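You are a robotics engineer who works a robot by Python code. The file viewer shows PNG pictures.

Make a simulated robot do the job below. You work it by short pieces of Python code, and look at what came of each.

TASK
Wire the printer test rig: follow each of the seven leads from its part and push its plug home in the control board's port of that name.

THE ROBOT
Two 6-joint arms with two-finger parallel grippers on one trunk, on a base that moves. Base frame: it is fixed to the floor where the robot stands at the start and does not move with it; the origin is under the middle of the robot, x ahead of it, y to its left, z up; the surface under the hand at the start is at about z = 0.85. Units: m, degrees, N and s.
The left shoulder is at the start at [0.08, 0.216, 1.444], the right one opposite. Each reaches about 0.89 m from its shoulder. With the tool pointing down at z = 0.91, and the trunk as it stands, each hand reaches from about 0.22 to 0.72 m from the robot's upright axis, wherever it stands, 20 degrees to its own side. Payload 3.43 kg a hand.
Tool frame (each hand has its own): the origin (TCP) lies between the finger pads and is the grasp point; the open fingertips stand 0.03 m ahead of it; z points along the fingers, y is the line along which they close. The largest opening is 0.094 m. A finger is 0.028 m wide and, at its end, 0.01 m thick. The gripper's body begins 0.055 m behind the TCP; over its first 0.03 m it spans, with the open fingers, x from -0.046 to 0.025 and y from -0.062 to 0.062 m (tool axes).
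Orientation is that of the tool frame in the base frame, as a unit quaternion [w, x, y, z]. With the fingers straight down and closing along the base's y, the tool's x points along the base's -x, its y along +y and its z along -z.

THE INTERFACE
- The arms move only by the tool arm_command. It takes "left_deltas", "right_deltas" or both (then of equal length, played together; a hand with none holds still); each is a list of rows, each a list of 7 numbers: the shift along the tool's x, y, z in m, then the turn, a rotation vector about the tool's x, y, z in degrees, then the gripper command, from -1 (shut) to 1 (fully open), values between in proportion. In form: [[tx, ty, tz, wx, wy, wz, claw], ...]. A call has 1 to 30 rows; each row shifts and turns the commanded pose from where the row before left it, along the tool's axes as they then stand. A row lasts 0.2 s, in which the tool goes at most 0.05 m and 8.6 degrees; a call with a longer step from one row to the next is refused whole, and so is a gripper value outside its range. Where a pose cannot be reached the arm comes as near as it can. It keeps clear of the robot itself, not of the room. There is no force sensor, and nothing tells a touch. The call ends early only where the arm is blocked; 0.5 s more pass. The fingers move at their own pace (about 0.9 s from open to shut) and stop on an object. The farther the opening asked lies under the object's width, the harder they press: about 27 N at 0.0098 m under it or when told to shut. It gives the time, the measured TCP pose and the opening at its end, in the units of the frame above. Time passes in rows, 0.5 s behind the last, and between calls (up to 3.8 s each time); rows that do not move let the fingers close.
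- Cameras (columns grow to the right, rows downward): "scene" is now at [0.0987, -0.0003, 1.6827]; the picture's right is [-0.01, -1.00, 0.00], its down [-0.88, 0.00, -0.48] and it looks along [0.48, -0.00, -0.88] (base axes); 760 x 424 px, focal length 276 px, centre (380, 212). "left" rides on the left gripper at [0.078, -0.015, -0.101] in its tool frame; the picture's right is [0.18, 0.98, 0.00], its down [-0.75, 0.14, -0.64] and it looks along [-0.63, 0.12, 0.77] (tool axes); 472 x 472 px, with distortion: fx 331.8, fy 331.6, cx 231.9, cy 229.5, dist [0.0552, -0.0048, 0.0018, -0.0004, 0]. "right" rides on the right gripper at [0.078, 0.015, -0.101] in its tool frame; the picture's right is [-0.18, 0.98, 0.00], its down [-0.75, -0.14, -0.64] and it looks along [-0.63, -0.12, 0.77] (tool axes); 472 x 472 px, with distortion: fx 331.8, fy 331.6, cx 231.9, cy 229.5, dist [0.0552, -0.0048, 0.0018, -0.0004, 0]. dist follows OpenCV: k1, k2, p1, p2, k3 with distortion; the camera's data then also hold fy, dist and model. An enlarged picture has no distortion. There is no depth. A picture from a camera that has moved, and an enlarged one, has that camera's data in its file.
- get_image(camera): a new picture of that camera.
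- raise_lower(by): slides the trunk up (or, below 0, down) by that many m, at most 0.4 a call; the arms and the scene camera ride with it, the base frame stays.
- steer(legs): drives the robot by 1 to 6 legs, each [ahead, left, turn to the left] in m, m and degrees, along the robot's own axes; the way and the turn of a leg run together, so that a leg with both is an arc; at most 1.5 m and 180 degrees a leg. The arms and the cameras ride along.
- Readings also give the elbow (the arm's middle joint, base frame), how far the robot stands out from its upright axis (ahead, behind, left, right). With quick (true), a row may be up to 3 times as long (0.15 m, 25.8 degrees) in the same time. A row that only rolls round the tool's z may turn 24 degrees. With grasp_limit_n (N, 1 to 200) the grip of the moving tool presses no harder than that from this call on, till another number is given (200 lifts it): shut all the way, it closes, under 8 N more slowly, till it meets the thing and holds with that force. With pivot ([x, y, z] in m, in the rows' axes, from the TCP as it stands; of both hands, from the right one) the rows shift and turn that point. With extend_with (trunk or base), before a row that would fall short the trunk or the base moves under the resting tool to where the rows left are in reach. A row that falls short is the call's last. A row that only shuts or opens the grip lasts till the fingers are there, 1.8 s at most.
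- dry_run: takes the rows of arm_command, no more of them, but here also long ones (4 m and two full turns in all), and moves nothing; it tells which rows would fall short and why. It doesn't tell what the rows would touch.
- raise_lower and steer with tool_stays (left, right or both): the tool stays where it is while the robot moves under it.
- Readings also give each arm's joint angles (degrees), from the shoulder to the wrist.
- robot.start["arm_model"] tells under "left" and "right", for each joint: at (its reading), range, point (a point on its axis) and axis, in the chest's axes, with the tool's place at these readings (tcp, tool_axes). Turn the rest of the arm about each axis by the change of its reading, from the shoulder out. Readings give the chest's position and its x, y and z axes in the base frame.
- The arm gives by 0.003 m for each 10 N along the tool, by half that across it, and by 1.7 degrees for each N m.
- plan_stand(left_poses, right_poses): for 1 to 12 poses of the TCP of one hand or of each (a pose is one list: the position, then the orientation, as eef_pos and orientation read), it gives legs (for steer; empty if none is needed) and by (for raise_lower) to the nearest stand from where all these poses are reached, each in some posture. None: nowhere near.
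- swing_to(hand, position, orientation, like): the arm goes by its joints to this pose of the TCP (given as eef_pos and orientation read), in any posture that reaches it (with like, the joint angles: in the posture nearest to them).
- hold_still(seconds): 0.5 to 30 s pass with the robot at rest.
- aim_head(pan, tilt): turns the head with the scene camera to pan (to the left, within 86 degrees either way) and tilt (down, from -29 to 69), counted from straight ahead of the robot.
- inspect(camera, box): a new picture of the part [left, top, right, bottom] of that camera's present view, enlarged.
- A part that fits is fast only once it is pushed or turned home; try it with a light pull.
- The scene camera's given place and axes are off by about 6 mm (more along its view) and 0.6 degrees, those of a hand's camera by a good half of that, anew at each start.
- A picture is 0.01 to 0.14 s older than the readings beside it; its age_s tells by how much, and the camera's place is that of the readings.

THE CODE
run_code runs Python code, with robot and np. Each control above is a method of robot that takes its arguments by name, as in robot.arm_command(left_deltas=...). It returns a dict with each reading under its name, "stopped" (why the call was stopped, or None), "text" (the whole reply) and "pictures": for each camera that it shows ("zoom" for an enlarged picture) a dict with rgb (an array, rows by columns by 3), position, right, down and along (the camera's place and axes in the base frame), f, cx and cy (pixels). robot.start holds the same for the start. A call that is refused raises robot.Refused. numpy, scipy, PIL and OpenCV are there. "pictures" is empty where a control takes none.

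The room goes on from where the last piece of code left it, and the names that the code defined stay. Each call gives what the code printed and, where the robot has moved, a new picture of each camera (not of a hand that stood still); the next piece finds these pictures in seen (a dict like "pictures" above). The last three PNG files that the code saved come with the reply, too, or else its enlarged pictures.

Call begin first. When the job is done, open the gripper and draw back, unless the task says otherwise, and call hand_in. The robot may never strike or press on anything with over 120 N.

Request:
begin()

```text
The code runs in /workdir/runs/start0.
time: 0.0
left_eef_pos: [0.5654, 0.2398, 0.9991]
left_orientation: [-0.001, -0.001, 1.0, 0.0]
left_finger_gap: 0.0941
left_joint angles: [2.9, 23.1, 0.0, 88.1, 0.0, -111.2, -2.9]
left_elbow: [0.2581, 0.224, 1.1256]
right_eef_pos: [0.6039, -0.2302, 1.0006]
right_orientation: [0.0, 0.0, 1.0, 0.0]
right_finger_gap: 0.0939
right_joint angles: [1.7, 29.5, 0.0, 77.7, 0.0, -107.2, -1.7]
right_elbow: [0.292, -0.2221, 1.146]
trunk travel left (down, up): [-0.775, 0.065]
robot x, y, heading: [0.0041, -0.0007, 0.0]
stands out: [0.651, 0.332, 0.305, 0.304]
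chest position: [0.0003, -0.0001, 1.4438]
chest axes: [[1.0, 0.0, -0.0003], [0.0, 1.0, 0.0], [0.0003, 0.0, 1.0]]
head pan, tilt: [-0.3, 61.1]
at 0 s; pictures: scene, right, left
```

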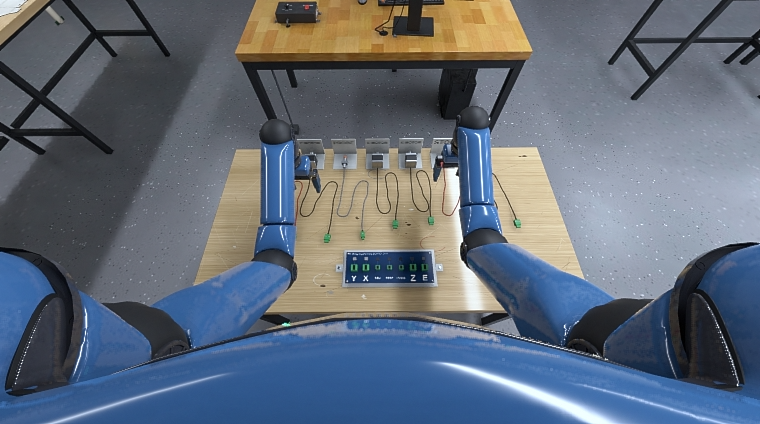

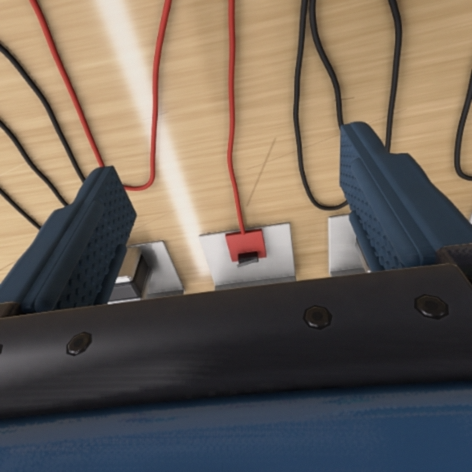

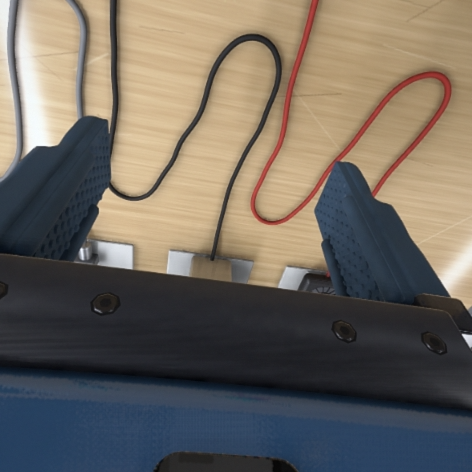

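```python
print(robot.start.keys())
print(robot.start['arm_model'])
for k,p in robot.start['pictures'].items():
    print(k,{a:b for a,b in p.items() if a!='rgb'})
r=robot.inspect(camera='scene',box=[325,235,455,300])
r2=robot.inspect(camera='scene',box=[280,125,410,255])
r3=robot.inspect(camera='scene',box=[380,125,540,255])
```

```text
dict_keys(['stopped', 'text', 'time', 'left_eef_pos', 'left_orientation', 'left_finger_gap', 'left_joint angles', 'left_elbow', 'right_eef_pos', 'right_orientation', 'right_finger_gap', 'right_joint angles', 'right_elbow', 'trunk travel left (down, up)', 'robot x, y, heading', 'stands out', 'chest position', 'chest axes', 'head pan, tilt', 'pictures', 'arm_model'])
{'left': {'at': [2.89, 23.12, 0.0, 88.06, 0.0, -111.17, -2.89], 'range': [[-107.0, 107.0], [-66.0, 124.0], [0.0, 0.0], [2.0, 147.0], [-164.0, 164.0], [-115.0, 115.0], [-172.0, 172.0]], 'point': [[0.0796, 0.2156, 0.1021], [0.0796, 0.2156, 0.0002], [0.1223, 0.2178, -0.0998], [0.2558, 0.2245, -0.3185], [0.3638, 0.23, -0.3163], [0.5649, 0.2402, -0.2382], [0.5649, 0.2402, -0.3082]], 'axis': [[-0.0003, 0.0, 1.0], [0.0505, -0.9987, 0.0], [0.0, 0.0, 0.0], [0.0505, -0.9987, 0.0], [-0.9312, -0.0471, -0.3614], [0.0505, -0.9987, 0.0], [-0.0003, -0.0001, 1.0]], 'slides': [False, False, False, False, False, False, False], 'tcp': [0.5649, 0.2402, -0.4432], 'tool_axes': [[-1.0, 0.0, -0.0003], [0.0, 1.0, 0.0001], [0.0003, 0.0001, -1.0]]}, 'right': {'at': [1.68, 29.52, 0.0, 77.67, 0.0, -107.18, -1.67], 'range': [[-107.0, 107.0], [-66.0, 124.0], [0.0, 0.0], [2.0, 147.0], [-164.0, 164.0], [-115.0, 115.0], [-172.0, 172.0]], 'point': [[0.0796, -0.2156, 0.1021], [0.0796, -0.2156, 0.0002], [0.1332, -0.2172, -0.0944], [0.2904, -0.2218, -0.2969], [0.3983, -0.225, -0.3022], [0.6045, -0.231, -0.2383], [0.6046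, -0.231, -0.3083]], 'axis': [[0.0003, 0.0, -1.0], [-0.0292, -0.9996, 0.0], [0.0, 0.0, 0.0], [-0.0292, -0.9996, 0.0], [0.9549, -0.0279, 0.2957], [-0.0293, -0.9996, 0.0], [0.0003, 0.0, -1.0]], 'slides': [False, False, False, False, False, False, False], 'tcp': [0.6046, -0.231, -0.4433], 'tool_axes': [[-1.0, 0.0001, -0.0003], [0.0001, 1.0, 0.0], [0.0003, 0.0, -1.0]]}}
scene {'position': array([ 9.8700e-02, -3.0000e-04,  1.6827e+00]), 'right': array([-0.005, -1.   ,  0.   ]), 'down': array([-0.8754,  0.0044, -0.4834]), 'along': array([ 0.4834, -0.0024, -0.8754]), 'f': 275.6, 'cx': 380.0, 'cy': 212.0, 'age_s': 0.023}
right {'position': array([ 0.5274, -0.2163,  1.102 ]), 'right': array([0.1847, 0.9828, 0.0011]), 'down': array([ 0.754 , -0.1424,  0.6414]), 'along': array([ 0.6305, -0.1176, -0.7673]), 'f': 331.8, 'cx': 231.9, 'cy': 229.5, 'fy': 331.6, 'dist': array([ 0.0552, -0.0048,  0.0018, -0.0004,  0.    ]), 'model': 'radial', 'age_s': 0.017}
left {'position': array([0.4881, 0.227 , 1.0991]), 'right': array([-1.866e-01,  9.824e-01, -1.000e-04]), 'down': array([0.7535, 0.1433, 0.6415]), 'along': array([ 0.6303,  0.1197, -0.767 ]), 'f': 331.8, 'cx': 231.9, 'cy': 229.5, 'fy': 331.6, 'dist': array([ 0.0552, -0.0048,  0.0018, -0.0004,  0.    ]), 'model': 'radial', 'age_s': 0.04}
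at 0 s; pictures: 002_zoom.png, 003_zoom.png, 004_zoom.png
```

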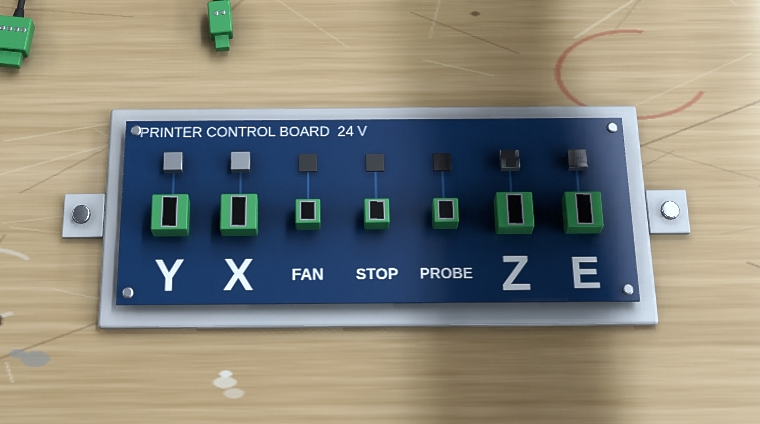

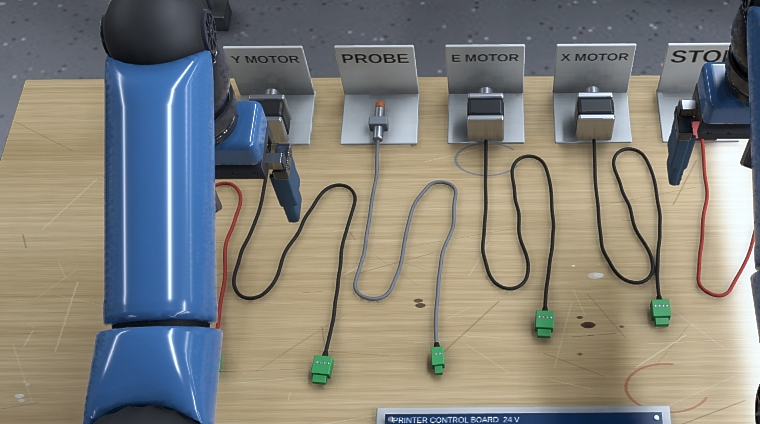

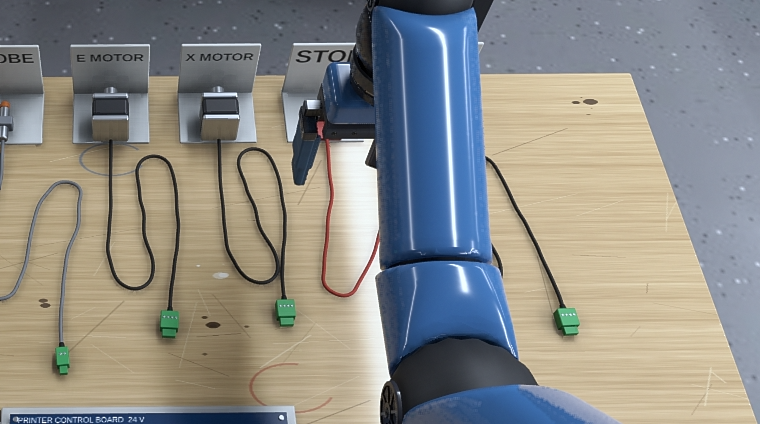

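```python
from scipy.spatial.transform import Rotation as Rot
import cv2
from PIL import Image
S={'last':robot.start}
def upd(r):
    if 'left_eef_pos' in r: S['last']=r
    return r
def q2R(q): return Rot.from_quat([q[1],q[2],q[3],q[0]]).as_matrix()
def R2q(R):
    q=Rot.from_matrix(R).as_quat(); return [float(q[3]),float(q[0]),float(q[1]),float(q[2])]
def pose(h):
    r=S['last']; return np.array(r[h+'_eef_pos'],float), q2R(r[h+'_orientation'])
G={'left':1.0,'right':1.0}
def rows_to(p0,R0,p1,R1,g,step=0.04,ang=7.5,nmin=1):
    rv=Rot.from_matrix(R0.T@R1).as_rotvec()
    n=max(nmin,int(np.ceil(np.linalg.norm(p1-p0)/step)),int(np.ceil(np.degrees(np.linalg.norm(rv))/ang)))
    rows=[];R=R0.copy()
    for i in range(n):
        d=R.T@((p1-p0)/n)
        rows.append([*map(float,d),*map(float,np.degrees(rv/n)),float(g)])
        R=R@Rot.from_rotvec(rv/n).as_matrix()
    return rows
def rep(r,h=None):
    for hh in (['left','right'] if h is None else [h]):
        print(hh,np.round(r[hh+'_eef_pos'],4),np.round(r[hh+'_orientation'],4),'gap',r[hh+'_finger_gap'],'j',r[hh+'_joint angles'])
    print('t',r['time'],'stopped',r['stopped'])
def move(h,p=None,R=None,g=None,step=0.04,ang=7.5,nmin=1,v=True,**kw):
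    p0,R0=pose(h)
    p=p0 if p is None else np.array(p,float); R=R0 if R is None else R
    if g is not None: G[h]=g
    rows=rows_to(p0,R0,p,R,G[h],step,ang,nmin)
    while rows:
        r=upd(robot.arm_command(**{h+'_deltas':rows[:30]},**kw)); rows=rows[30:]
        if r['stopped']: break
    if v: rep(r,h)
    return r
RD=np.array([[-1,0,0],[0,1,0],[0,0,-1.]])
def Rz(a): return Rot.from_euler('z',a,degrees=True).as_matrix()
def Ry(a): return Rot.from_euler('y',a,degrees=True).as_matrix()
def Rx(a): return Rot.from_euler('x',a,degrees=True).as_matrix()
def ray(pic,u,v):
    if 'dist' in pic and pic.get('dist') is not None:
        K=np.array([[pic['f'],0,pic['cx']],[0,pic.get('fy',pic['f']),pic['cy']],[0,0,1.]])
        x,y=cv2.undistortPoints(np.array([[[u,v]]],float),K,np.array(pic['dist'],float))[0,0]
    else:
        x=(u-pic['cx'])/pic['f'];y=(v-pic['cy'])/pic.get('fy',pic['f'])
    d=x*np.array(pic['right'])+y*np.array(pic['down'])+np.array(pic['along'])
    return np.array(pic['position'],float),d/np.linalg.norm(d)
def onz(pic,u,v,z):
    o,d=ray(pic,u,v); return o+d*(z-o[2])/d[2]
def proj(pic,P):
    P=np.array(P,float)-np.array(pic['position'])
    x=P@np.array(pic['right']);y=P@np.array(pic['down']);z=P@np.array(pic['along'])
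    x=x/z;y=y/z
    if 'dist' in pic and pic.get('dist') is not None:
        k1,k2,p1,p2,k3=pic['dist'];r2=x*x+y*y;k=1+k1*r2+k2*r2*r2+k3*r2**3
        x,y=x*k+2*p1*x*y+p2*(r2+2*x*x),y*k+p1*(r2+2*y*y)+2*p2*x*y
    return np.array([pic['cx']+pic['f']*x,pic['cy']+pic.get('fy',pic['f'])*y]).T
def tri(obs):
    A=np.zeros((3,3));b=np.zeros(3)
    for pic,u,v in obs:
        o,d=ray(pic,u,v);M=np.eye(3)-np.outer(d,d);A+=M;b+=M@o
    P=np.linalg.solve(A,b)
    return P,[np.round(proj(pic,P)-[u,v],1) for pic,u,v in obs]
def zoom(cam,box): return robot.inspect(camera=cam,box=[int(b) for b in box])['pictures']['zoom']
r=move('left',[0.42,0.52,1.12],Rz(40)@RD)
r=move('right',[0.42,-0.52,1.12],Rz(-40)@RD)
print(r['text'])
```

```text
left [0.544  0.2814 1.0163] [ 0.    -0.051  0.999  0.001] gap 0.0941 j [8.1, 21.1, 0.0, 94.2, 0.0, -115.4, -2.2]
t 1.2 stopped None
right [ 0.5604 -0.3048  1.0266] [0.002 0.086 0.996 0.002] gap 0.0939 j [10.5, 24.6, 0.0, 90.7, 0.2, -115.1, -0.5]
t 2.3 stopped None
time: 2.3
left_eef_pos: [0.5433, 0.2808, 1.0157]
left_orientation: [0.0, -0.051, 0.999, 0.0]
left_finger_gap: 0.0941
left_joint angles: [8.1, 21.1, 0.0, 94.2, 0.0, -115.3, -2.2]
left_elbow: [0.2434, 0.2395, 1.1209]
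right_eef_pos: [0.5604, -0.3048, 1.0266]
right_orientation: [0.002, 0.086, 0.996, 0.002]
right_finger_gap: 0.0939
right_joint angles: [10.5, 24.6, 0.0, 90.7, 0.2, -115.1, -0.5]
right_elbow: [0.2588, -0.2468, 1.1283]
right hand out of reach, approached as far as the arm can: row 3 (row 3: joint 5 at its end (1 is at the shoulder); short by 0.019 m and 2.0 degrees)
right joints allow a turn about the tool's z of: [170.0, -170.0]
trunk travel left (down, up): [-0.775, 0.065]
robot x, y, heading: [0.0041, -0.0007, 0.0]
stands out: [0.608, 0.332, 0.345, 0.368]
chest position: [0.0006, 0.0002, 1.4438]
chest axes: [[1.0, 0.0001, -0.0006], [-0.0001, 1.0, -0.0002], [0.0006, 0.0002, 1.0]]
head pan, tilt: [-0.3, 61.1]
at 2 s; pictures: scene, right, left
```

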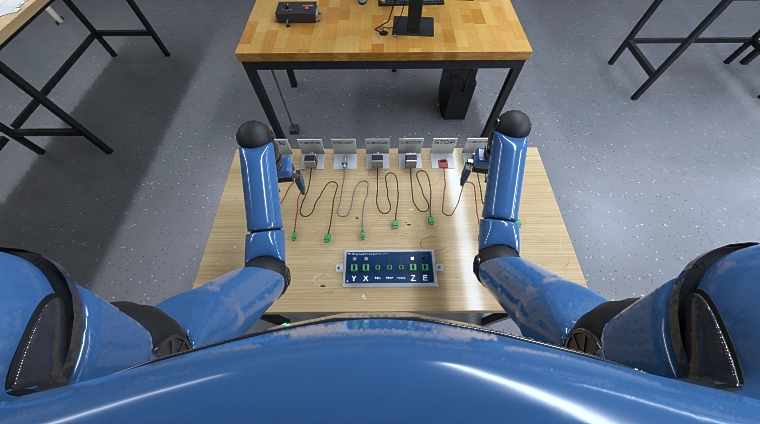

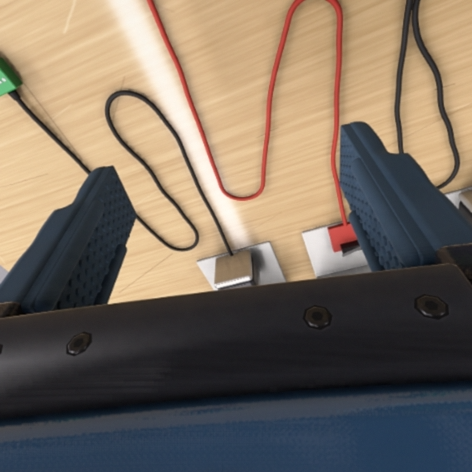

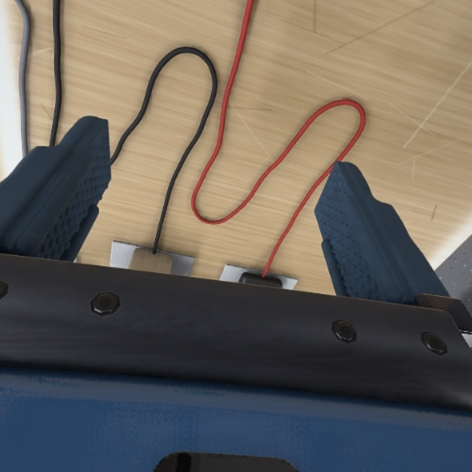

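```python
AM=robot.start['arm_model']
def fk(h,q,chest=None):
    m=AM[h];R=np.eye(3);t=np.zeros(3);pts=[]
    for i in range(7):
        a=np.array(m['axis'][i]);p=np.array(m['point'][i])
        pts.append(R@p+t)
        if np.linalg.norm(a)<.5: continue
        Ri=Rot.from_rotvec(a/np.linalg.norm(a)*np.radians(q[i]-m['at'][i])).as_matrix()
        t=t+R@(p-Ri@p);R=R@Ri
    if chest is None: C=np.array(S['last']['chest position']);CA=np.array(S['last']['chest axes']).T
    else: C=np.array(chest,float);CA=np.eye(3)
    return C+CA@(R@np.array(m['tcp'])+t), CA@R@np.array(m['tool_axes']).T,[C+CA@x for x in pts]
from scipy.optimize import least_squares
IDX=[0,1,3,4,5,6]
def ik(h,p,R,q0=None,chest=None):
    q0=np.array(S['last'][h+'_joint angles'] if q0 is None else q0,float)
    rg=np.array(AM[h]['range'])[IDX]
    def f(x):
        q=np.zeros(7);q[IDX]=x
        pp,RR,_=fk(h,q,chest)
        return np.r_[(pp-p),0.3*Rot.from_matrix(R.T@RR).as_rotvec()]
    s=least_squares(f,np.clip(q0[IDX],rg[:,0]+.01,rg[:,1]-.01),bounds=(rg[:,0],rg[:,1]),x_scale=30)
    q=np.zeros(7);q[IDX]=s.x
    return np.round(q,1),round(float(np.linalg.norm(s.fun)),4)
for h in ['left','right']:
    print(fk(h,S['last'][h+'_joint angles'])[:2],pose(h))
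print(ik('left',np.array([0.47,0.56,1.0]),Rz(40)@RD))
r=move('left',[0.47,0.57,1.0],Rz(40)@RD)
r=move('right',[0.47,-0.57,1.0],Rz(-40)@RD)
z1=zoom('scene',[250,125,400,255]);z2=zoom('scene',[390,125,550,255])
```

```text
(array([0.54320875, 0.28179029, 1.01622468]), array([[-9.94692650e-01, -1.02891949e-01, -4.81877856e-04],
       [-1.02892037e-01,  9.94692556e-01, -1.25007531e-04],
       [ 4.92168857e-04, -7.48244252e-05, -1.00000013e+00]])) (array([0.5433, 0.2808, 1.0157]), array([[-0.99480113, -0.10183669,  0.        ],
       [-0.10183669,  0.99480113,  0.        ],
       [-0.        ,  0.        , -1.        ]]))
(array([ 0.56016201, -0.30374313,  1.0269771 ]), array([[-0.9850897 ,  0.17200651,  0.00353627],
       [ 0.17201506,  0.98509162,  0.00231857],
       [-0.00308477,  0.00289221, -0.9999913 ]])) (array([ 0.5604, -0.3048,  1.0266]), array([[-0.98519141,  0.17140341,  0.00433051],
       [ 0.17141942,  0.98519141,  0.00364211],
       [-0.00364211,  0.00433051, -0.99998399]]))
(array([  41.4,   28.7,    0. ,   79. ,    0. , -107.7,   -1.4]), 0.0)
left [0.4685 0.5719 1.    ] [ 0.001 -0.342  0.94   0.   ] gap 0.0941 j [42.6, 29.8, 0.0, 77.3, 0.0, -107.0, -2.6]
t 4.4 stopped None
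right [ 0.4669 -0.5667  1.0045] [-0.001  0.342  0.94  -0.001] gap 0.0939 j [42.1, 29.1, 0.0, 79.1, -0.2, -108.1, -2.2]
t 6.6 stopped None
at 7 s; pictures: scene, right, left, 010_zoom.png, 011_zoom.png
```

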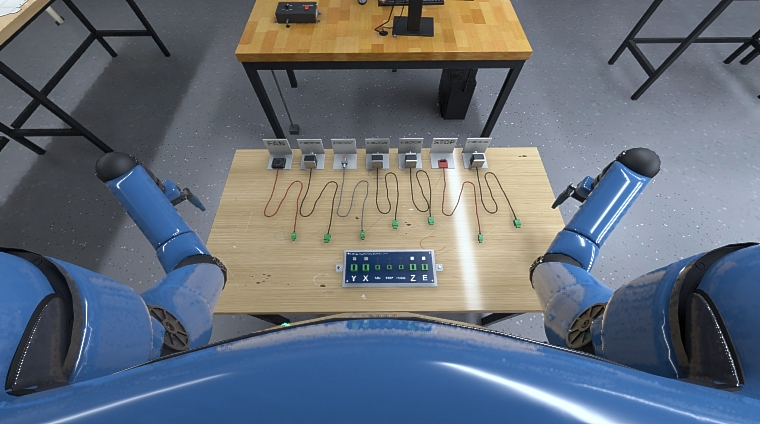

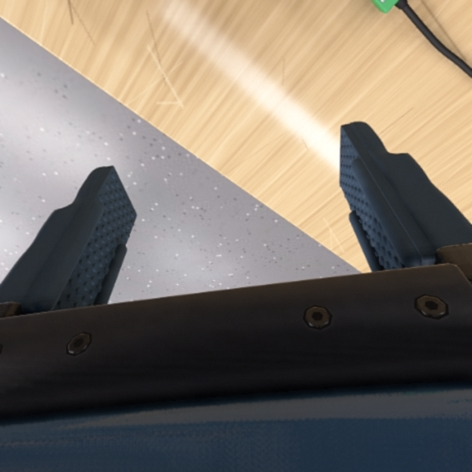

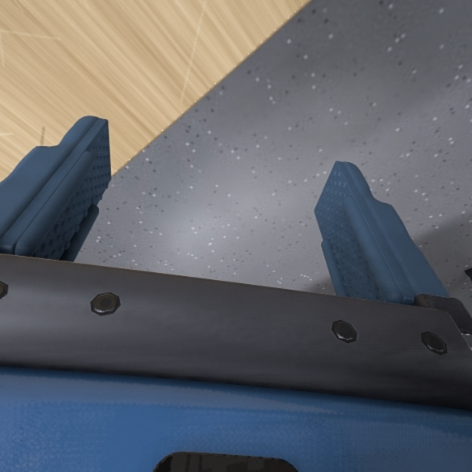

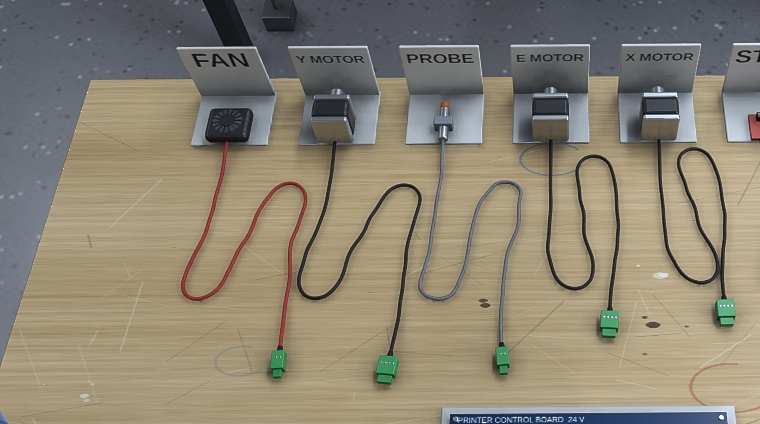

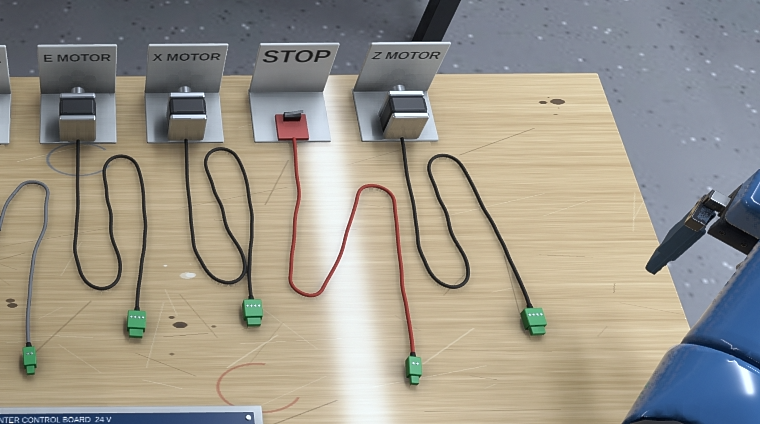

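```python
sc0=seen['scene']; Z1,Z2=z1,z2
for n,(u,v) in dict(FAN=(278,362),Y=(387,368),PROBE=(502,358),E=(610,322),X=(726,311)).items(): print(n,onz(z1,u,v,0.858).round(4))
for n,(u,v) in dict(E=(136,323),X=(252,311),STOP=(414,367),Z=(534,320)).items(): print(n,onz(z2,u,v,0.858).round(4))
a=zoom('scene',[345,250,395,285]);b=zoom('scene',[385,250,440,285]);c=zoom('scene',[315,220,375,250])
for n,(u,v) in dict(Y=(354,267),X=(366,267),FAN=(377.5,267),STOP=(389.5,267),PROBE=(401,267),Z=(413,267),E=(425,267)).items(): print(n,onz(sc0,u,v,0.875).round(4))
```

```text
FAN [0.4661 0.2792 0.858 ]
Y [0.459  0.1696 0.858 ]
PROBE [0.4693 0.0552 0.858 ]
E [ 0.5091 -0.0544  0.858 ]
X [ 0.5211 -0.1744  0.858 ]
E [ 0.5079 -0.0532  0.858 ]
X [ 0.5211 -0.1733  0.858 ]
STOP [ 0.4576 -0.3289  0.858 ]
Z [ 0.5093 -0.4615  0.858 ]
Y [0.3556 0.0766 0.875 ]
X [0.3554 0.0405 0.875 ]
FAN [0.3552 0.0058 0.875 ]
STOP [ 0.355  -0.0304  0.875 ]
PROBE [ 0.3549 -0.0651  0.875 ]
Z [ 0.3547 -0.1013  0.875 ]
E [ 0.3545 -0.1375  0.875 ]
at 7 s; pictures: 013_zoom.png, 014_zoom.png, 015_zoom.png
```

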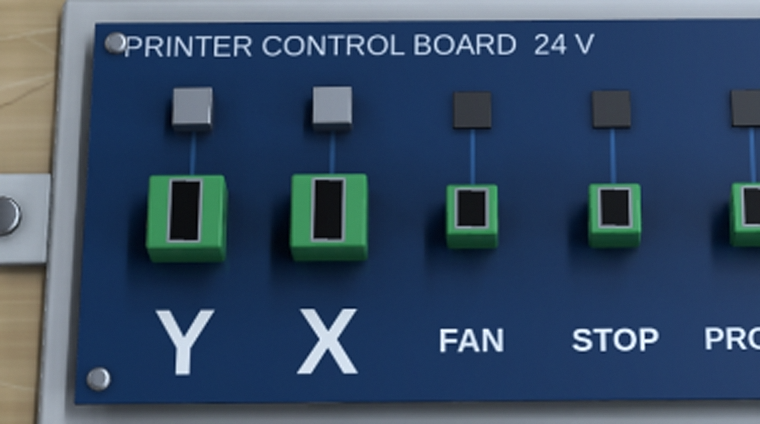

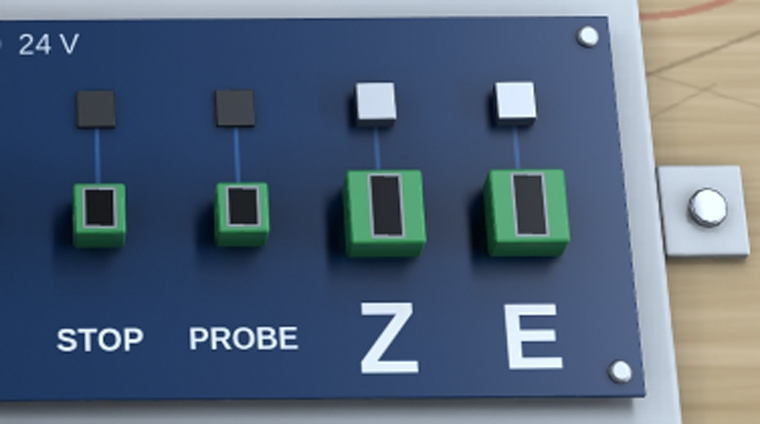

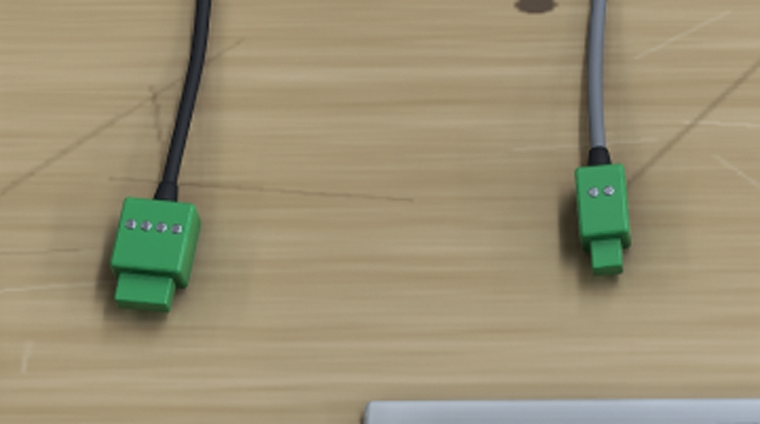

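```python
print('table edge',onz(sc0,380,312,0.85),onz(sc0,380,149,0.85))
print('parts',onz(Z1,550,143,0.85),onz(Z1,550,93,0.85))
def Rpick(th,yaw=0): return Rz(yaw)@Ry(th)@RD
print(Rpick(45))
for th in [40,45,50,55,60]:
  for px in [0.47,0.52]:
    for bx in [0,0.05,0.1]:
        best=[]
        for cz in [1.25,1.3,1.35,1.4,1.45,1.5]:
            R=Rpick(th);p=np.array([px,0.216,0.857])-0.022*R[:,2]
            q,e=ik('left',p,R,q0=[0,40,0,30,0,-110,0],chest=[bx,0,cz])
            if e<0.0005: best.append((cz,q[3],q[5]))
        print(th,px,bx,best)
print(ik('left',np.array([0.39,0.03,0.96]),RD))
```

```text
table edge [ 0.22997613 -0.00113675  0.85      ] [ 0.84280015 -0.0042083   0.85      ]
parts [0.74492146 0.00717579 0.85      ] [0.81990979 0.0071792  0.85      ]
[[-0.70710678  0.         -0.70710678]
 [ 0.          1.          0.        ]
 [ 0.70710678  0.         -0.70710678]]
40 0.47 0 [(1.45, np.float64(23.6), np.float64(-104.5))]
40 0.47 0.05 [(1.5, np.float64(30.2), np.float64(-102.1))]
40 0.47 0.1 [(1.5, np.float64(53.5), np.float64(-111.5))]
40 0.52 0 []
40 0.52 0.05 [(1.45, np.float64(23.6), np.float64(-104.5))]
40 0.52 0.1 [(1.5, np.float64(30.2), np.float64(-102.1))]
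45 0.47 0 []
45 0.47 0.05 []
45 0.47 0.1 [(1.5, np.float64(42.6), np.float64(-110.8))]
45 0.52 0 []
45 0.52 0.05 []
45 0.52 0.1 []
50 0.47 0 []
50 0.47 0.05 [(1.45, np.float64(22.0), np.float64(-110.7))]
50 0.47 0.1 [(1.5, np.float64(24.3), np.float64(-106.0))]
50 0.52 0 []
50 0.52 0.05 []
50 0.52 0.1 [(1.45, np.float64(22.0), np.float64(-110.7))]
55 0.47 0 [(1.35, np.float64(2.0), np.float64(-113.9))]
55 0.47 0.05 []
55 0.47 0.1 []
55 0.52 0 []
55 0.52 0.05 [(1.35, np.float64(2.0), np.float64(-113.9))]
55 0.52 0.1 []
60 0.47 0 []
60 0.47 0.05 []
60 0.47 0.1 [(1.45, np.float64(16.4), np.float64(-114.1))]
60 0.52 0 []
60 0.52 0.05 []
60 0.52 0.1 []
(array([ -30.9,    2.4,    0. ,  109. ,    0. , -111.4,   30.9]), 0.0)
at 7 s; pictures: none, as the robot has not moved
```

```python
for th,px,py in [(45,0.47,0.17),(45,0.52,-0.17),(45,0.58,0.17),(45,0.65,0.17),(55,0.52,0.17)]:
    R=Rpick(th);p=np.array([px,py,0.857])-0.022*R[:,2]
    ps=[[*map(float,p),*R2q(R)],[*map(float,p+[0,0,0.04]),*R2q(R)]]
    try:
        r=robot.plan_stand(left_poses=ps);print(th,px,r['text'] if isinstance(r,dict) else r)
    except Exception as e: print(e)
print(S['last']['stands out'])
```

```text
45 0.47 legs: None
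by: None
45 0.52 legs: None
by: None
45 0.58 legs: None
by: None
45 0.65 legs: None
by: None
55 0.52 legs: None
by: None
[0.522, 0.332, 0.63, 0.624]
at 7 s; pictures: scene
```

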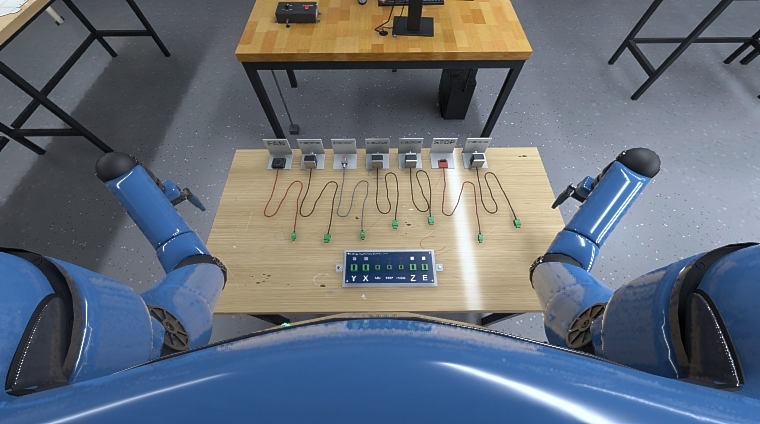

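```python
def ikpath(h,p1,R1,n=8,p0=None,R0=None,q=None,chest=None):
    if p0 is None: p0,R0=pose(h)
    rv=Rot.from_matrix(R0.T@R1).as_rotvec();out=[]
    for i in range(1,n+1):
        q,e=ik(h,p0+(np.array(p1)-p0)*i/n,R0@Rot.from_rotvec(rv*i/n).as_matrix(),q,chest);out.append((q,e))
    return out
r=move('left',[0.45,0.3,0.955],RD)
r=move('left',[0.39,0.06,0.95],RD)
V=[]
V.append(robot.get_image(camera='left')['pictures']['left'])
zz=zoom('left',[116,20,356,260])
```

```text
left [0.4508 0.3008 0.956 ] [ 0.002 -0.003  1.    -0.001] gap 0.0941 j [12.9, 4.9, 0.0, 105.3, 0.1, -110.1, -12.5]
t 8.5 stopped None
left [0.392  0.0584 0.9497] [-0.001 -0.001  1.     0.001] gap 0.0941 j [-26.6, 0.2, 0.0, 109.7, -0.1, -110.0, 26.6]
t 10.5 stopped None
at 10 s; pictures: scene, left, 025_zoom.png
```

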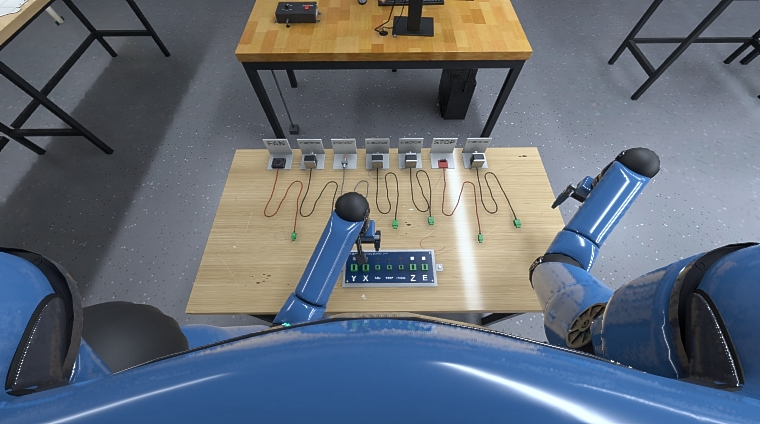

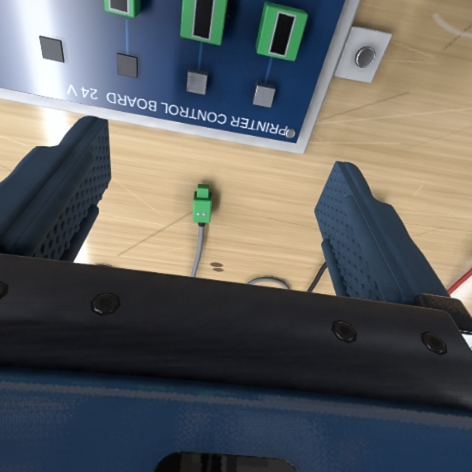

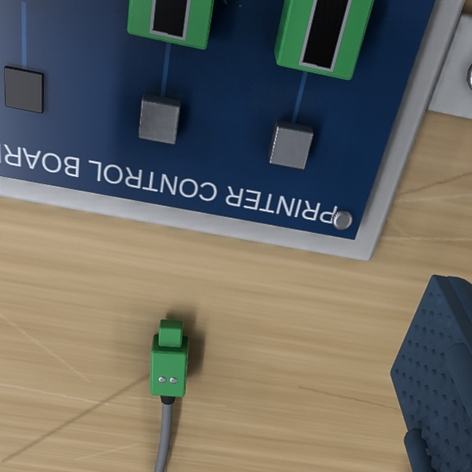

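```python
def snap(cam,box=None):
    r=upd(robot.get_image(camera=cam)) if box is None else upd(robot.inspect(camera=cam,box=[int(b) for b in box]))
    p=dict(r['pictures'][cam if box is None else 'zoom'])
    if cam!='scene': p['tcp']=pose(cam)
    p['cam']=cam
    return p
def save(name,*ims,h=None):
    ims=[i['rgb'] if isinstance(i,dict) else i for i in ims]
    H=max(i.shape[0] for i in ims)
    out=np.hstack([np.pad(i,((0,H-i.shape[0]),(0,0),(0,0))) for i in ims]);Image.fromarray(out.astype(np.uint8)).save(name)
VL=[]
r=move('left',[0.33,0.05,0.935],RD);VL.append(snap('left'));za=snap('left',[150,60,330,240])
r=move('left',[0.33,-0.02,0.935],RD);VL.append(snap('left'));zb=snap('left',[150,60,330,240])
print(r['text'])
save('a.png',*VL);save('b.png',za,zb)
```

```text
left [0.3265 0.0518 0.9362] [0.    0.    1.    0.001] gap 0.0941 j [-33.6, -8.4, 0.0, 116.2, -0.1, -107.7, 33.5]
t 11.3 stopped None
left [ 0.3315 -0.0189  0.9352] [-0.001  0.     1.    -0.003] gap 0.0941 j [-43.1, -1.3, 0.0, 108.8, 0.2, -107.4, 43.1]
t 12.2 stopped None
time: 12.2
left_eef_pos: [0.3315, -0.0189, 0.9352]
left_orientation: [-0.001, 0.0, 1.0, -0.003]
left_finger_gap: 0.0941
left_joint angles: [-43.1, -1.3, 0.0, 108.8, 0.2, -107.4, 43.1]
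left_elbow: [0.1003, 0.197, 1.0816]
right_eef_pos: [0.4659, -0.5654, 1.0033]
right_orientation: [0.0, 0.342, 0.94, -0.003]
right_finger_gap: 0.0939
right_joint angles: [42.1, 29.0, 0.0, 79.2, -0.3, -108.1, -2.2]
right_elbow: [0.2341, -0.3568, 1.1476]
left joints allow a turn about the tool's z of: [210.0, -130.0]
trunk travel left (down, up): [-0.775, 0.065]
robot x, y, heading: [0.0041, -0.0008, 0.0]
stands out: [0.521, 0.332, 0.314, 0.623]
chest position: [0.0006, 0.001, 1.4425]
chest axes: [[1.0, 0.0, -0.0003], [0.0, 1.0, 0.0], [0.0003, 0.0, 1.0]]
head pan, tilt: [-0.3, 61.1]
at 12 s; pictures: scene, left, a.png, b.png
```

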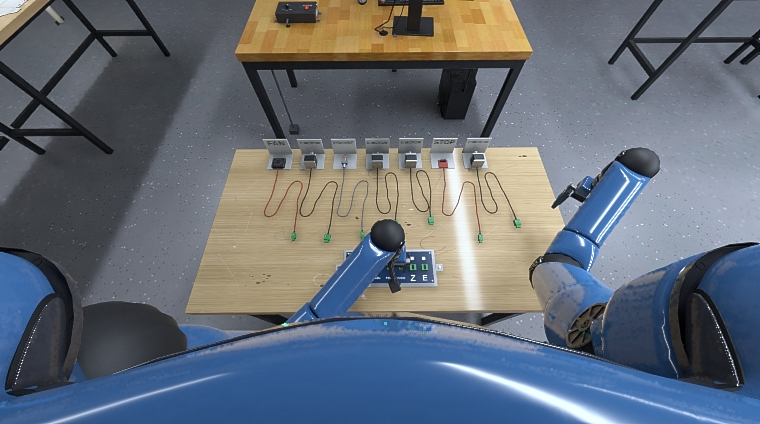

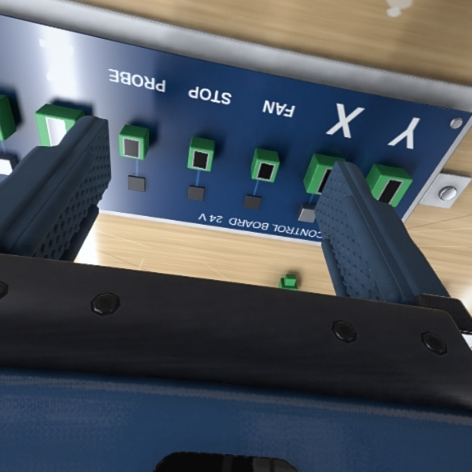

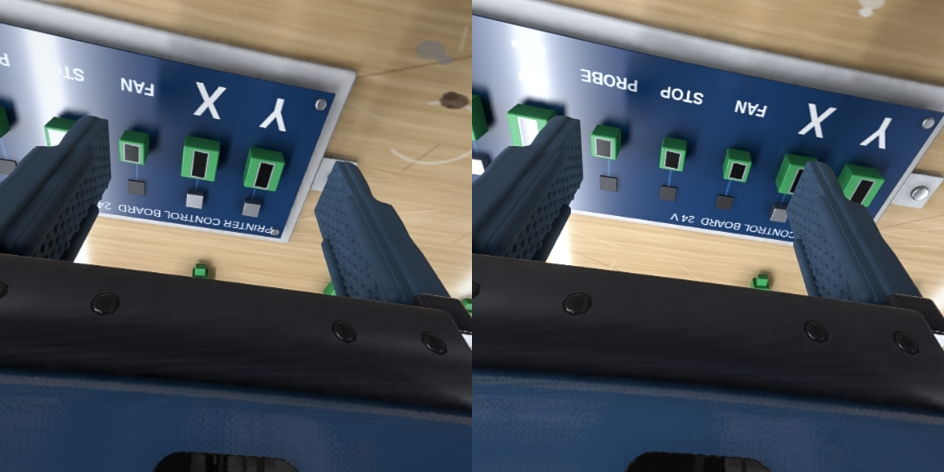

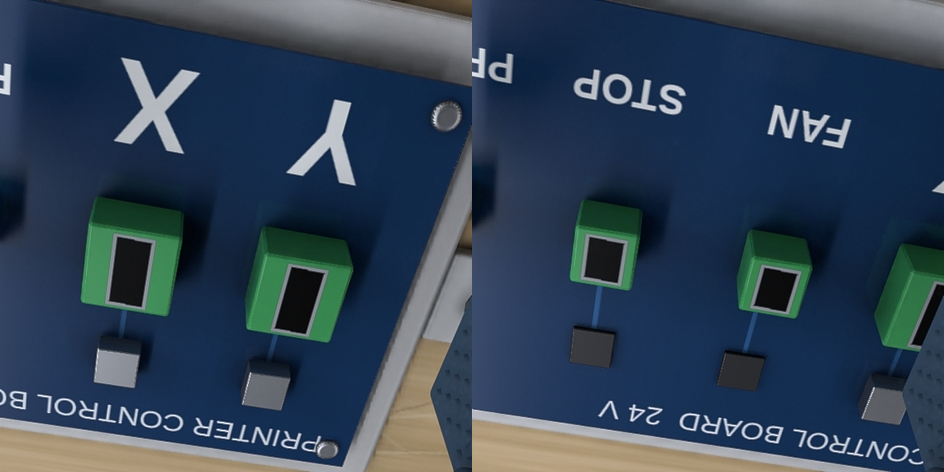

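```python
for i in range(4):
    r=upd(robot.hold_still(seconds=0.5));print(r['left_eef_pos'],r['left_orientation'],r['chest position'],r['right_eef_pos'],r['time'])
    p=snap('left');print('   ',p['position'],p['along'],p['tcp'][0])
for d in [[0,0,0],[0,0.01,0],[0,0,0],[0,-0.01,0],[0,0,0],[0.01,0,0],[-0.01,0,0]]:
    r=upd(robot.arm_command(left_deltas=[[*d,0,0,0,1]]));print(d,r['left_eef_pos'],r['left_orientation'],r['left_joint angles'],r['time'])
    r=upd(robot.hold_still(seconds=0.5));print('      ',r['left_eef_pos'],r['left_orientation'],r['left_joint angles'],r['time'])
```

```text
[0.3316, -0.019, 0.9352] [-0.001, 0.0, 1.0, -0.003] [0.0004, -0.0003, 1.4424] [0.4659, -0.5659, 1.0031] 12.7
    [ 0.2528 -0.0324  1.0358] [ 0.6302  0.1134 -0.7682] [ 0.3316 -0.019   0.9352]
[0.3313, -0.0186, 0.9352] [-0.001, 0.0, 1.0, -0.003] [0.0001, 0.0001, 1.4424] [0.4658, -0.5655, 1.0034] 13.2
    [ 0.2526 -0.032   1.0359] [ 0.6303  0.1133 -0.7681] [ 0.3313 -0.0186  0.9352]
[0.3313, -0.0185, 0.9353] [-0.001, 0.0, 1.0, -0.003] [0.0011, -0.0006, 1.4435] [0.4657, -0.5654, 1.0035] 13.7
    [ 0.2525 -0.0319  1.0359] [ 0.6303  0.1132 -0.7681] [ 0.3313 -0.0185  0.9353]
[0.3313, -0.0185, 0.9353] [-0.001, 0.0, 1.0, -0.003] [0.0011, -0.0006, 1.4435] [0.4658, -0.5654, 1.0034] 14.2
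    [ 0.2526 -0.0319  1.0359] [ 0.6303  0.1132 -0.7681] [ 0.3313 -0.0185  0.9353]
[0, 0, 0] [0.3313, -0.0186, 0.9353] [-0.001, 0.0, 1.0, -0.003] [-43.0, -1.3, 0.0, 108.8, 0.3, -107.3, 43.1] 14.5
       [0.3313, -0.0186, 0.9353] [-0.001, 0.0, 1.0, -0.003] [-43.0, -1.3, 0.0, 108.8, 0.3, -107.3, 43.1] 15.0
[0, 0.01, 0] [0.3302, -0.0114, 0.9343] [-0.001, 0.0, 1.0, -0.003] [-42.0, -2.2, 0.0, 109.7, 0.4, -107.3, 42.1] 15.6
       [0.3304, -0.0119, 0.9343] [0.0, 0.0, 1.0, -0.003] [-42.0, -2.1, 0.0, 109.7, 0.3, -107.4, 42.1] 16.1
[0, 0, 0] [0.3304, -0.0117, 0.9343] [0.0, 0.0, 1.0, -0.003] [-42.0, -2.1, 0.0, 109.7, 0.3, -107.4, 42.1] 16.3
       [0.3304, -0.0118, 0.9343] [0.0, 0.0, 1.0, -0.003] [-42.0, -2.1, 0.0, 109.7, 0.3, -107.4, 42.1] 16.8
[0, -0.01, 0] [0.3301, -0.0207, 0.9359] [0.0, 0.0, 1.0, -0.003] [-43.0, -1.2, 0.0, 108.9, 0.3, -107.5, 43.0] 17.4
       [0.3302, -0.0207, 0.9356] [0.0, 0.0, 1.0, -0.003] [-43.0, -1.2, 0.0, 108.8, 0.3, -107.4, 43.0] 17.9
[0, 0, 0] [0.3302, -0.0208, 0.9357] [0.0, 0.0, 1.0, -0.003] [-43.0, -1.2, 0.0, 108.8, 0.3, -107.4, 43.0] 18.2
       [0.3302, -0.0208, 0.9357] [0.0, 0.0, 1.0, -0.003] [-43.0, -1.2, 0.0, 108.8, 0.3, -107.4, 43.0] 18.7
[0.01, 0, 0] [0.3222, -0.0181, 0.9367] [0.001, 0.0, 1.0, -0.003] [-44.0, -2.3, 0.0, 110.0, 0.3, -107.5, 44.0] 19.4
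       [0.3223, -0.0181, 0.9364] [0.0, 0.0, 1.0, -0.003] [-44.0, -2.4, 0.0, 110.0, 0.3, -107.4, 44.0] 19.9
[-0.01, 0, 0] [0.3308, -0.0175, 0.9362] [0.0, 0.0, 1.0, -0.003] [-42.8, -1.2, 0.0, 108.8, 0.3, -107.4, 42.9] 20.6
       [0.331, -0.0176, 0.9362] [0.0, 0.0, 1.0, -0.003] [-42.8, -1.2, 0.0, 108.8, 0.3, -107.4, 42.9] 21.1
at 21 s; pictures: scene
```

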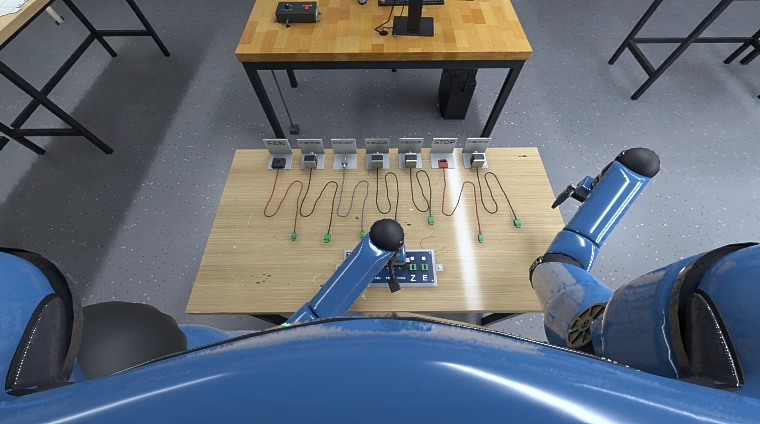

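```python
from scipy import ndimage as ndi
def green(rgb):
    f=rgb.astype(float);r,g,b=f[...,0],f[...,1],f[...,2]
    return (g>r*1.25+4)&(g>b*1.08+2)&(g>35)
def holes(pic,minA=40):
    m=green(pic['rgb']);m=ndi.binary_closing(m,iterations=1)
    h=ndi.binary_fill_holes(m)&~m
    lab,n=ndi.label(h);out=[]
    for i in range(1,n+1):
        k=lab==i
        if k.sum()<minA: continue
        vs,us=np.nonzero(k)
        P=np.array([onz(pic,u,v,0.875) for u,v in zip(us[::max(1,len(us)//200)],vs[::max(1,len(us)//200)])])
        out.append((us.mean(),vs.mean(),k.sum(),P.mean(0)))
    return out
PN=['Y','X','FAN','STOP','PROBE','Z','E']
PY0={n:0.0766-0.0357*i for i,n in enumerate(PN)}
for p in VL+V:
    print([(round(a,1),round(b,1),c,d.round(4)) for a,b,c,d in holes(p)])
for pos,R in [([0.33,-0.02,0.975],RD),([0.36,-0.0,0.94],RD),([0.30,0.0,0.935],RD),([0.345,0.0,0.94],Rz(-35)@RD),([0.345,0.02,0.94],Rz(30)@RD)]:
    print(ik('left',np.array(pos),R))
    r=move('left',pos,R);robot.hold_still(seconds=0.5);VL.append(snap('left'))
    print([(round(a,1),round(b,1),c,d.round(4)) for a,b,c,d in holes(VL[-1])])
save('a.png',*VL[-3:])
```

```text
[]
[]
[(np.float64(281.6), np.float64(33.5), np.int64(775), array([0.3401, 0.0739, 0.875 ]))]
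(array([ -43.3,    0.2,    0. ,  114.4,    0. , -114.6,   43.3]), 0.0)
left [ 0.3294 -0.0218  0.9751] [0.    0.    1.    0.001] gap 0.0941 j [-43.8, 0.5, 0.0, 114.0, -0.1, -114.7, 43.8]
t 21.8 stopped None
[]
(array([ -37.5,    0.3,    0. ,  107.8,    0. , -108.1,   37.6]), 0.0)
left [ 0.3615 -0.      0.9395] [-0.001  0.001  1.     0.001] gap 0.0941 j [-37.4, 0.7, 0.0, 107.3, 0.0, -108.3, 37.3]
t 23.1 stopped None
[(np.float64(165.0), np.float64(89.3), np.int64(407), array([ 0.3399, -0.0352,  0.875 ])), (np.float64(239.4), np.float64(103.9), np.int64(366), array([0.3399, 0.001 , 0.875 ]))]
(array([ -44.5,   -6.9,    0. ,  114.5,    0. , -107.6,   44.5]), 0.0)
left [3.009e-01 7.000e-04 9.329e-01] [0.001 0.001 1.    0.   ] gap 0.0941 j [-44.3, -6.9, 0.0, 114.1, -0.2, -106.9, 44.2]
t 24.4 stopped None
[]
(array([ -39.2,   -1.3,    0. ,  109.5,    0. , -108.3,    4.2]), 0.0)
left [3.461e-01 3.000e-04 9.413e-01] [-0.002  0.3    0.954 -0.003] gap 0.0941 j [-38.8, -1.3, 0.0, 109.7, 0.4, -108.4, 3.9]
t 26.3 stopped None
[]
(array([ -36.5,   -3.3,    0. ,  111.7,    0. , -108.4,   66.5]), 0.0)
left [0.3431 0.0193 0.9398] [ 0.002 -0.26   0.966  0.   ] gap 0.0941 j [-36.8, -3.5, 0.0, 112.0, -0.2, -108.3, 66.8]
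t 28.9 stopped None
[]
at 29 s; pictures: scene, left, a.png
```

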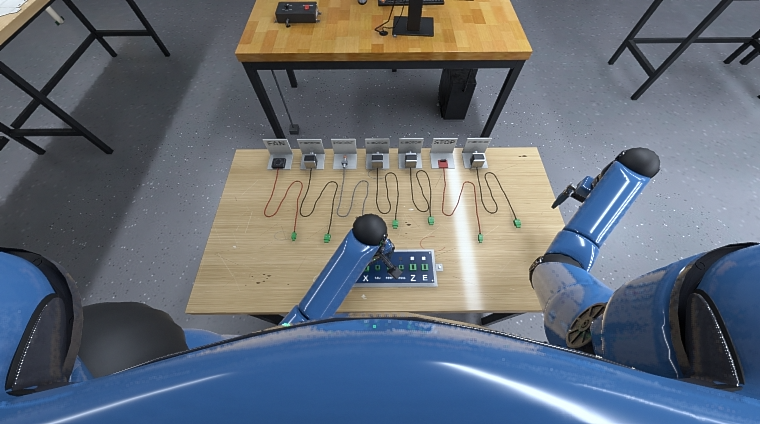

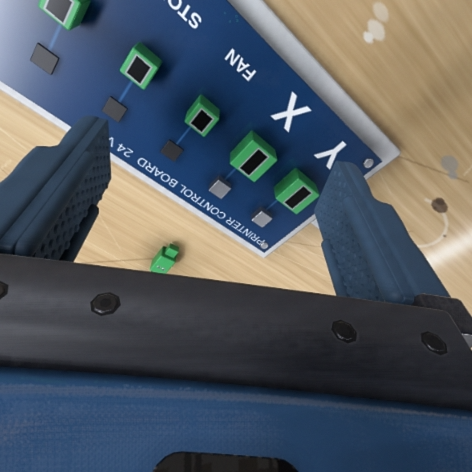

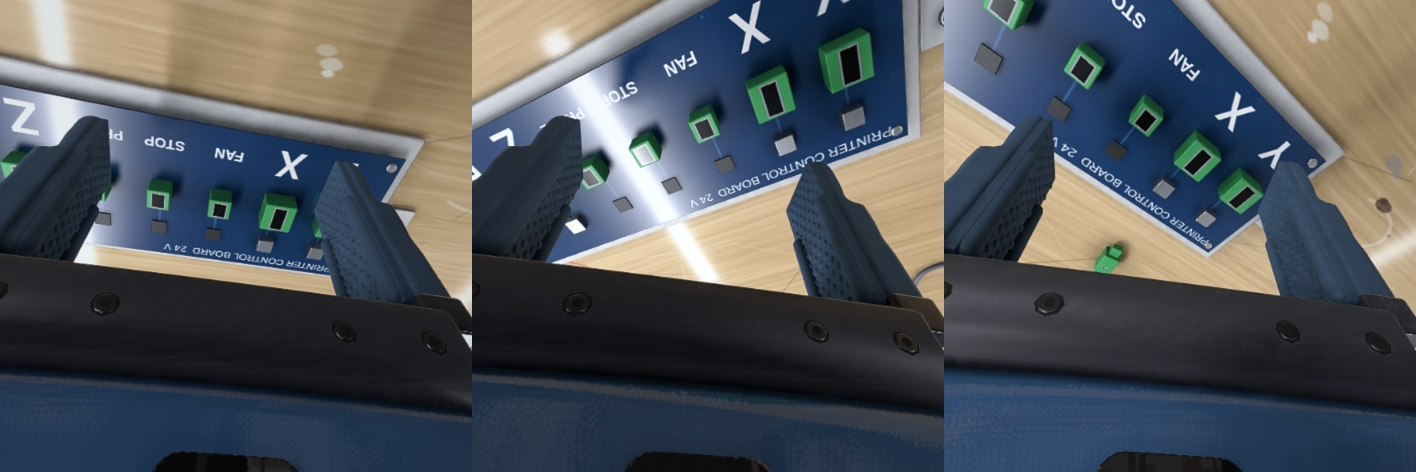

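```python
def warp(pic,c,ex,ey,w,h,res=0.0002):
    # image u along ex, v along ey
    uu,vv=np.meshgrid((np.arange(w)-(w-1)/2)*res,(np.arange(h)-(h-1)/2)*res)
    P=np.array(c)+uu.reshape(-1,1)*np.array(ex)+vv.reshape(-1,1)*np.array(ey)
    uv=proj(pic,P).astype(np.float32)
    return cv2.remap(np.ascontiguousarray(pic['rgb']),uv[:,0].reshape(h,w),uv[:,1].reshape(h,w),cv2.INTER_CUBIC)
EX=np.array([1.,0,0]);EY=np.array([0,1.,0]);EZ=np.array([0,0,1.])
ims=[warp(za,[0.34,0.056,0.875],-EY,-EX,700,350,0.0001),warp(zb,[0.34,-0.017,0.875],-EY,-EX,700,350,0.0001)]
save('a.png',np.vstack(ims))
```

```text
at 29 s; pictures: a.png
```

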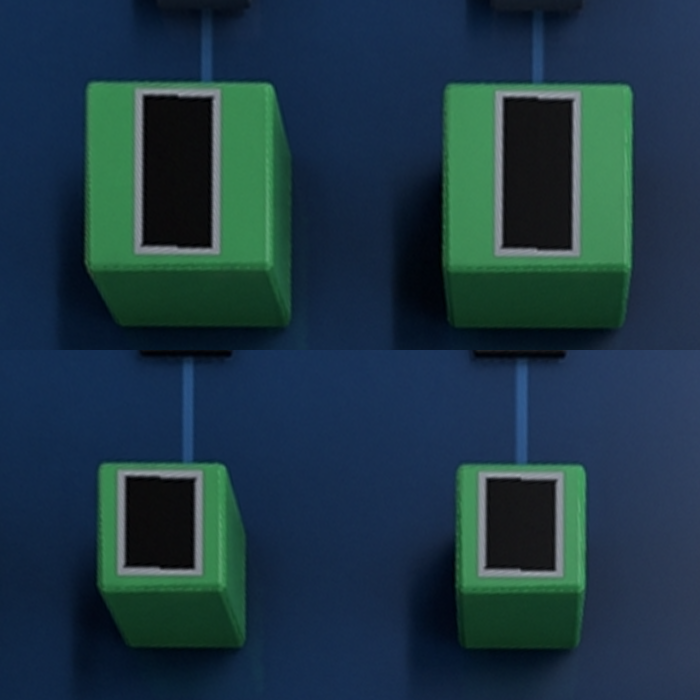

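```python
BIG={'Y','X','Z','E'}
def slot_tmpl(big,res=0.0002):
    L=0.0165 if big else 0.0105;W=0.0085
    w=int((W+0.003)/res)|1;h=int((L+0.0015)/res)|1
    uu,vv=np.meshgrid((np.arange(w)-(w-1)/2)*res,(np.arange(h)-(h-1)/2)*res)
    t=np.zeros((h,w,3),np.float32);t[:]=(70,150,90)
    t[(abs(uu)<=W/2)&(abs(vv)<=L/2)]=(150,150,155)
    t[(abs(uu)<=W/2-.00075)&(abs(vv)<=L/2-.00075)]=(20,20,22)
    return cv2.GaussianBlur(t,(0,0),1.5)
def find_slot(pic,n,c,rad=0.008,res=0.0002):
    t=slot_tmpl(n in BIG,res);k=int(rad/res)
    im=warp(pic,c,-EY,-EX,t.shape[1]+2*k,t.shape[0]+2*k,res).astype(np.float32)
    m=cv2.matchTemplate(im,t,cv2.TM_CCOEFF_NORMED)
    v,u=np.unravel_index(m.argmax(),m.shape);du=dv=0
    if 0<u<2*k and 0<v<2*k:
        du=.5*(m[v,u-1]-m[v,u+1])/(m[v,u-1]-2*m[v,u]+m[v,u+1]);dv=.5*(m[v-1,u]-m[v+1,u])/(m[v-1,u]-2*m[v,u]+m[v+1,u])
    P=np.array(c)-EY*(u+du-k)*res-EX*(v+dv-k)*res
    return P,float(m.max()),proj(pic,P)
PORT={n:np.array([0.340,0.0735-0.036*i,0.875]) for i,n in enumerate(PN)}
obsL=[]
for j,p in enumerate(V+VL):
    s=''
    for n in PN:
        P,sc,uv=find_slot(p,n,PORT[n])
        if sc>0.8: obsL.append((j,n,uv));s+=f' {n}:{((P-PORT[n])*1000)[:2].round(1)}'
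    print(j,s)
for n in PN:
    for p in [a,b]:
        P,sc,uv=find_slot(p,n,PORT[n]+[0.015,0.003,0])
        if sc>0.75: print('scene',n,P.round(4),round(sc,2))
```

```text
0  Y:[0.5 0.4]
1  Y:[ 0.2 -0.4] X:[-0.  -0.4] FAN:[-0.1 -0.3]
2  Y:[0.2 0.6] FAN:[0.1 0.3] STOP:[-0.1  0.3] PROBE:[-0.2  0.3]
3  Y:[ 0.6 -0.2] X:[ 0.5 -0.4] FAN:[ 0.4 -0.5] STOP:[ 0.3 -0.6] PROBE:[ 0.2 -0.7] E:[ 0.1 -0.9]
4  Y:[ 0.1 -0.2] X:[ 0.  -0.4] FAN:[-0.  -0.5] STOP:[-0.1 -0.5]
5  X:[ 1.4 -0.8] FAN:[ 1.3 -1. ] STOP:[ 1.1 -1.3]
6  Y:[-2.   2.6] X:[-2.2  2.6] FAN:[-2.3  2.6]
7  Y:[ 4.4 -0.7] X:[ 4.3 -1. ] FAN:[ 4.2 -1.1] STOP:[ 4.1 -1.2]
scene Y [0.3545 0.0771 0.875 ] 0.98
scene X [0.3546 0.0414 0.875 ] 0.98
scene FAN [0.3547 0.0058 0.875 ] 0.98
scene STOP [ 0.3547 -0.0299  0.875 ] 0.98
scene STOP [ 0.3547 -0.0298  0.875 ] 0.98
scene PROBE [ 0.3548 -0.0655  0.875 ] 0.98
scene Z [ 0.3549 -0.1012  0.875 ] 0.98
scene E [ 0.355  -0.1369  0.875 ] 0.98
at 29 s; pictures: none, as the robot has not moved
```

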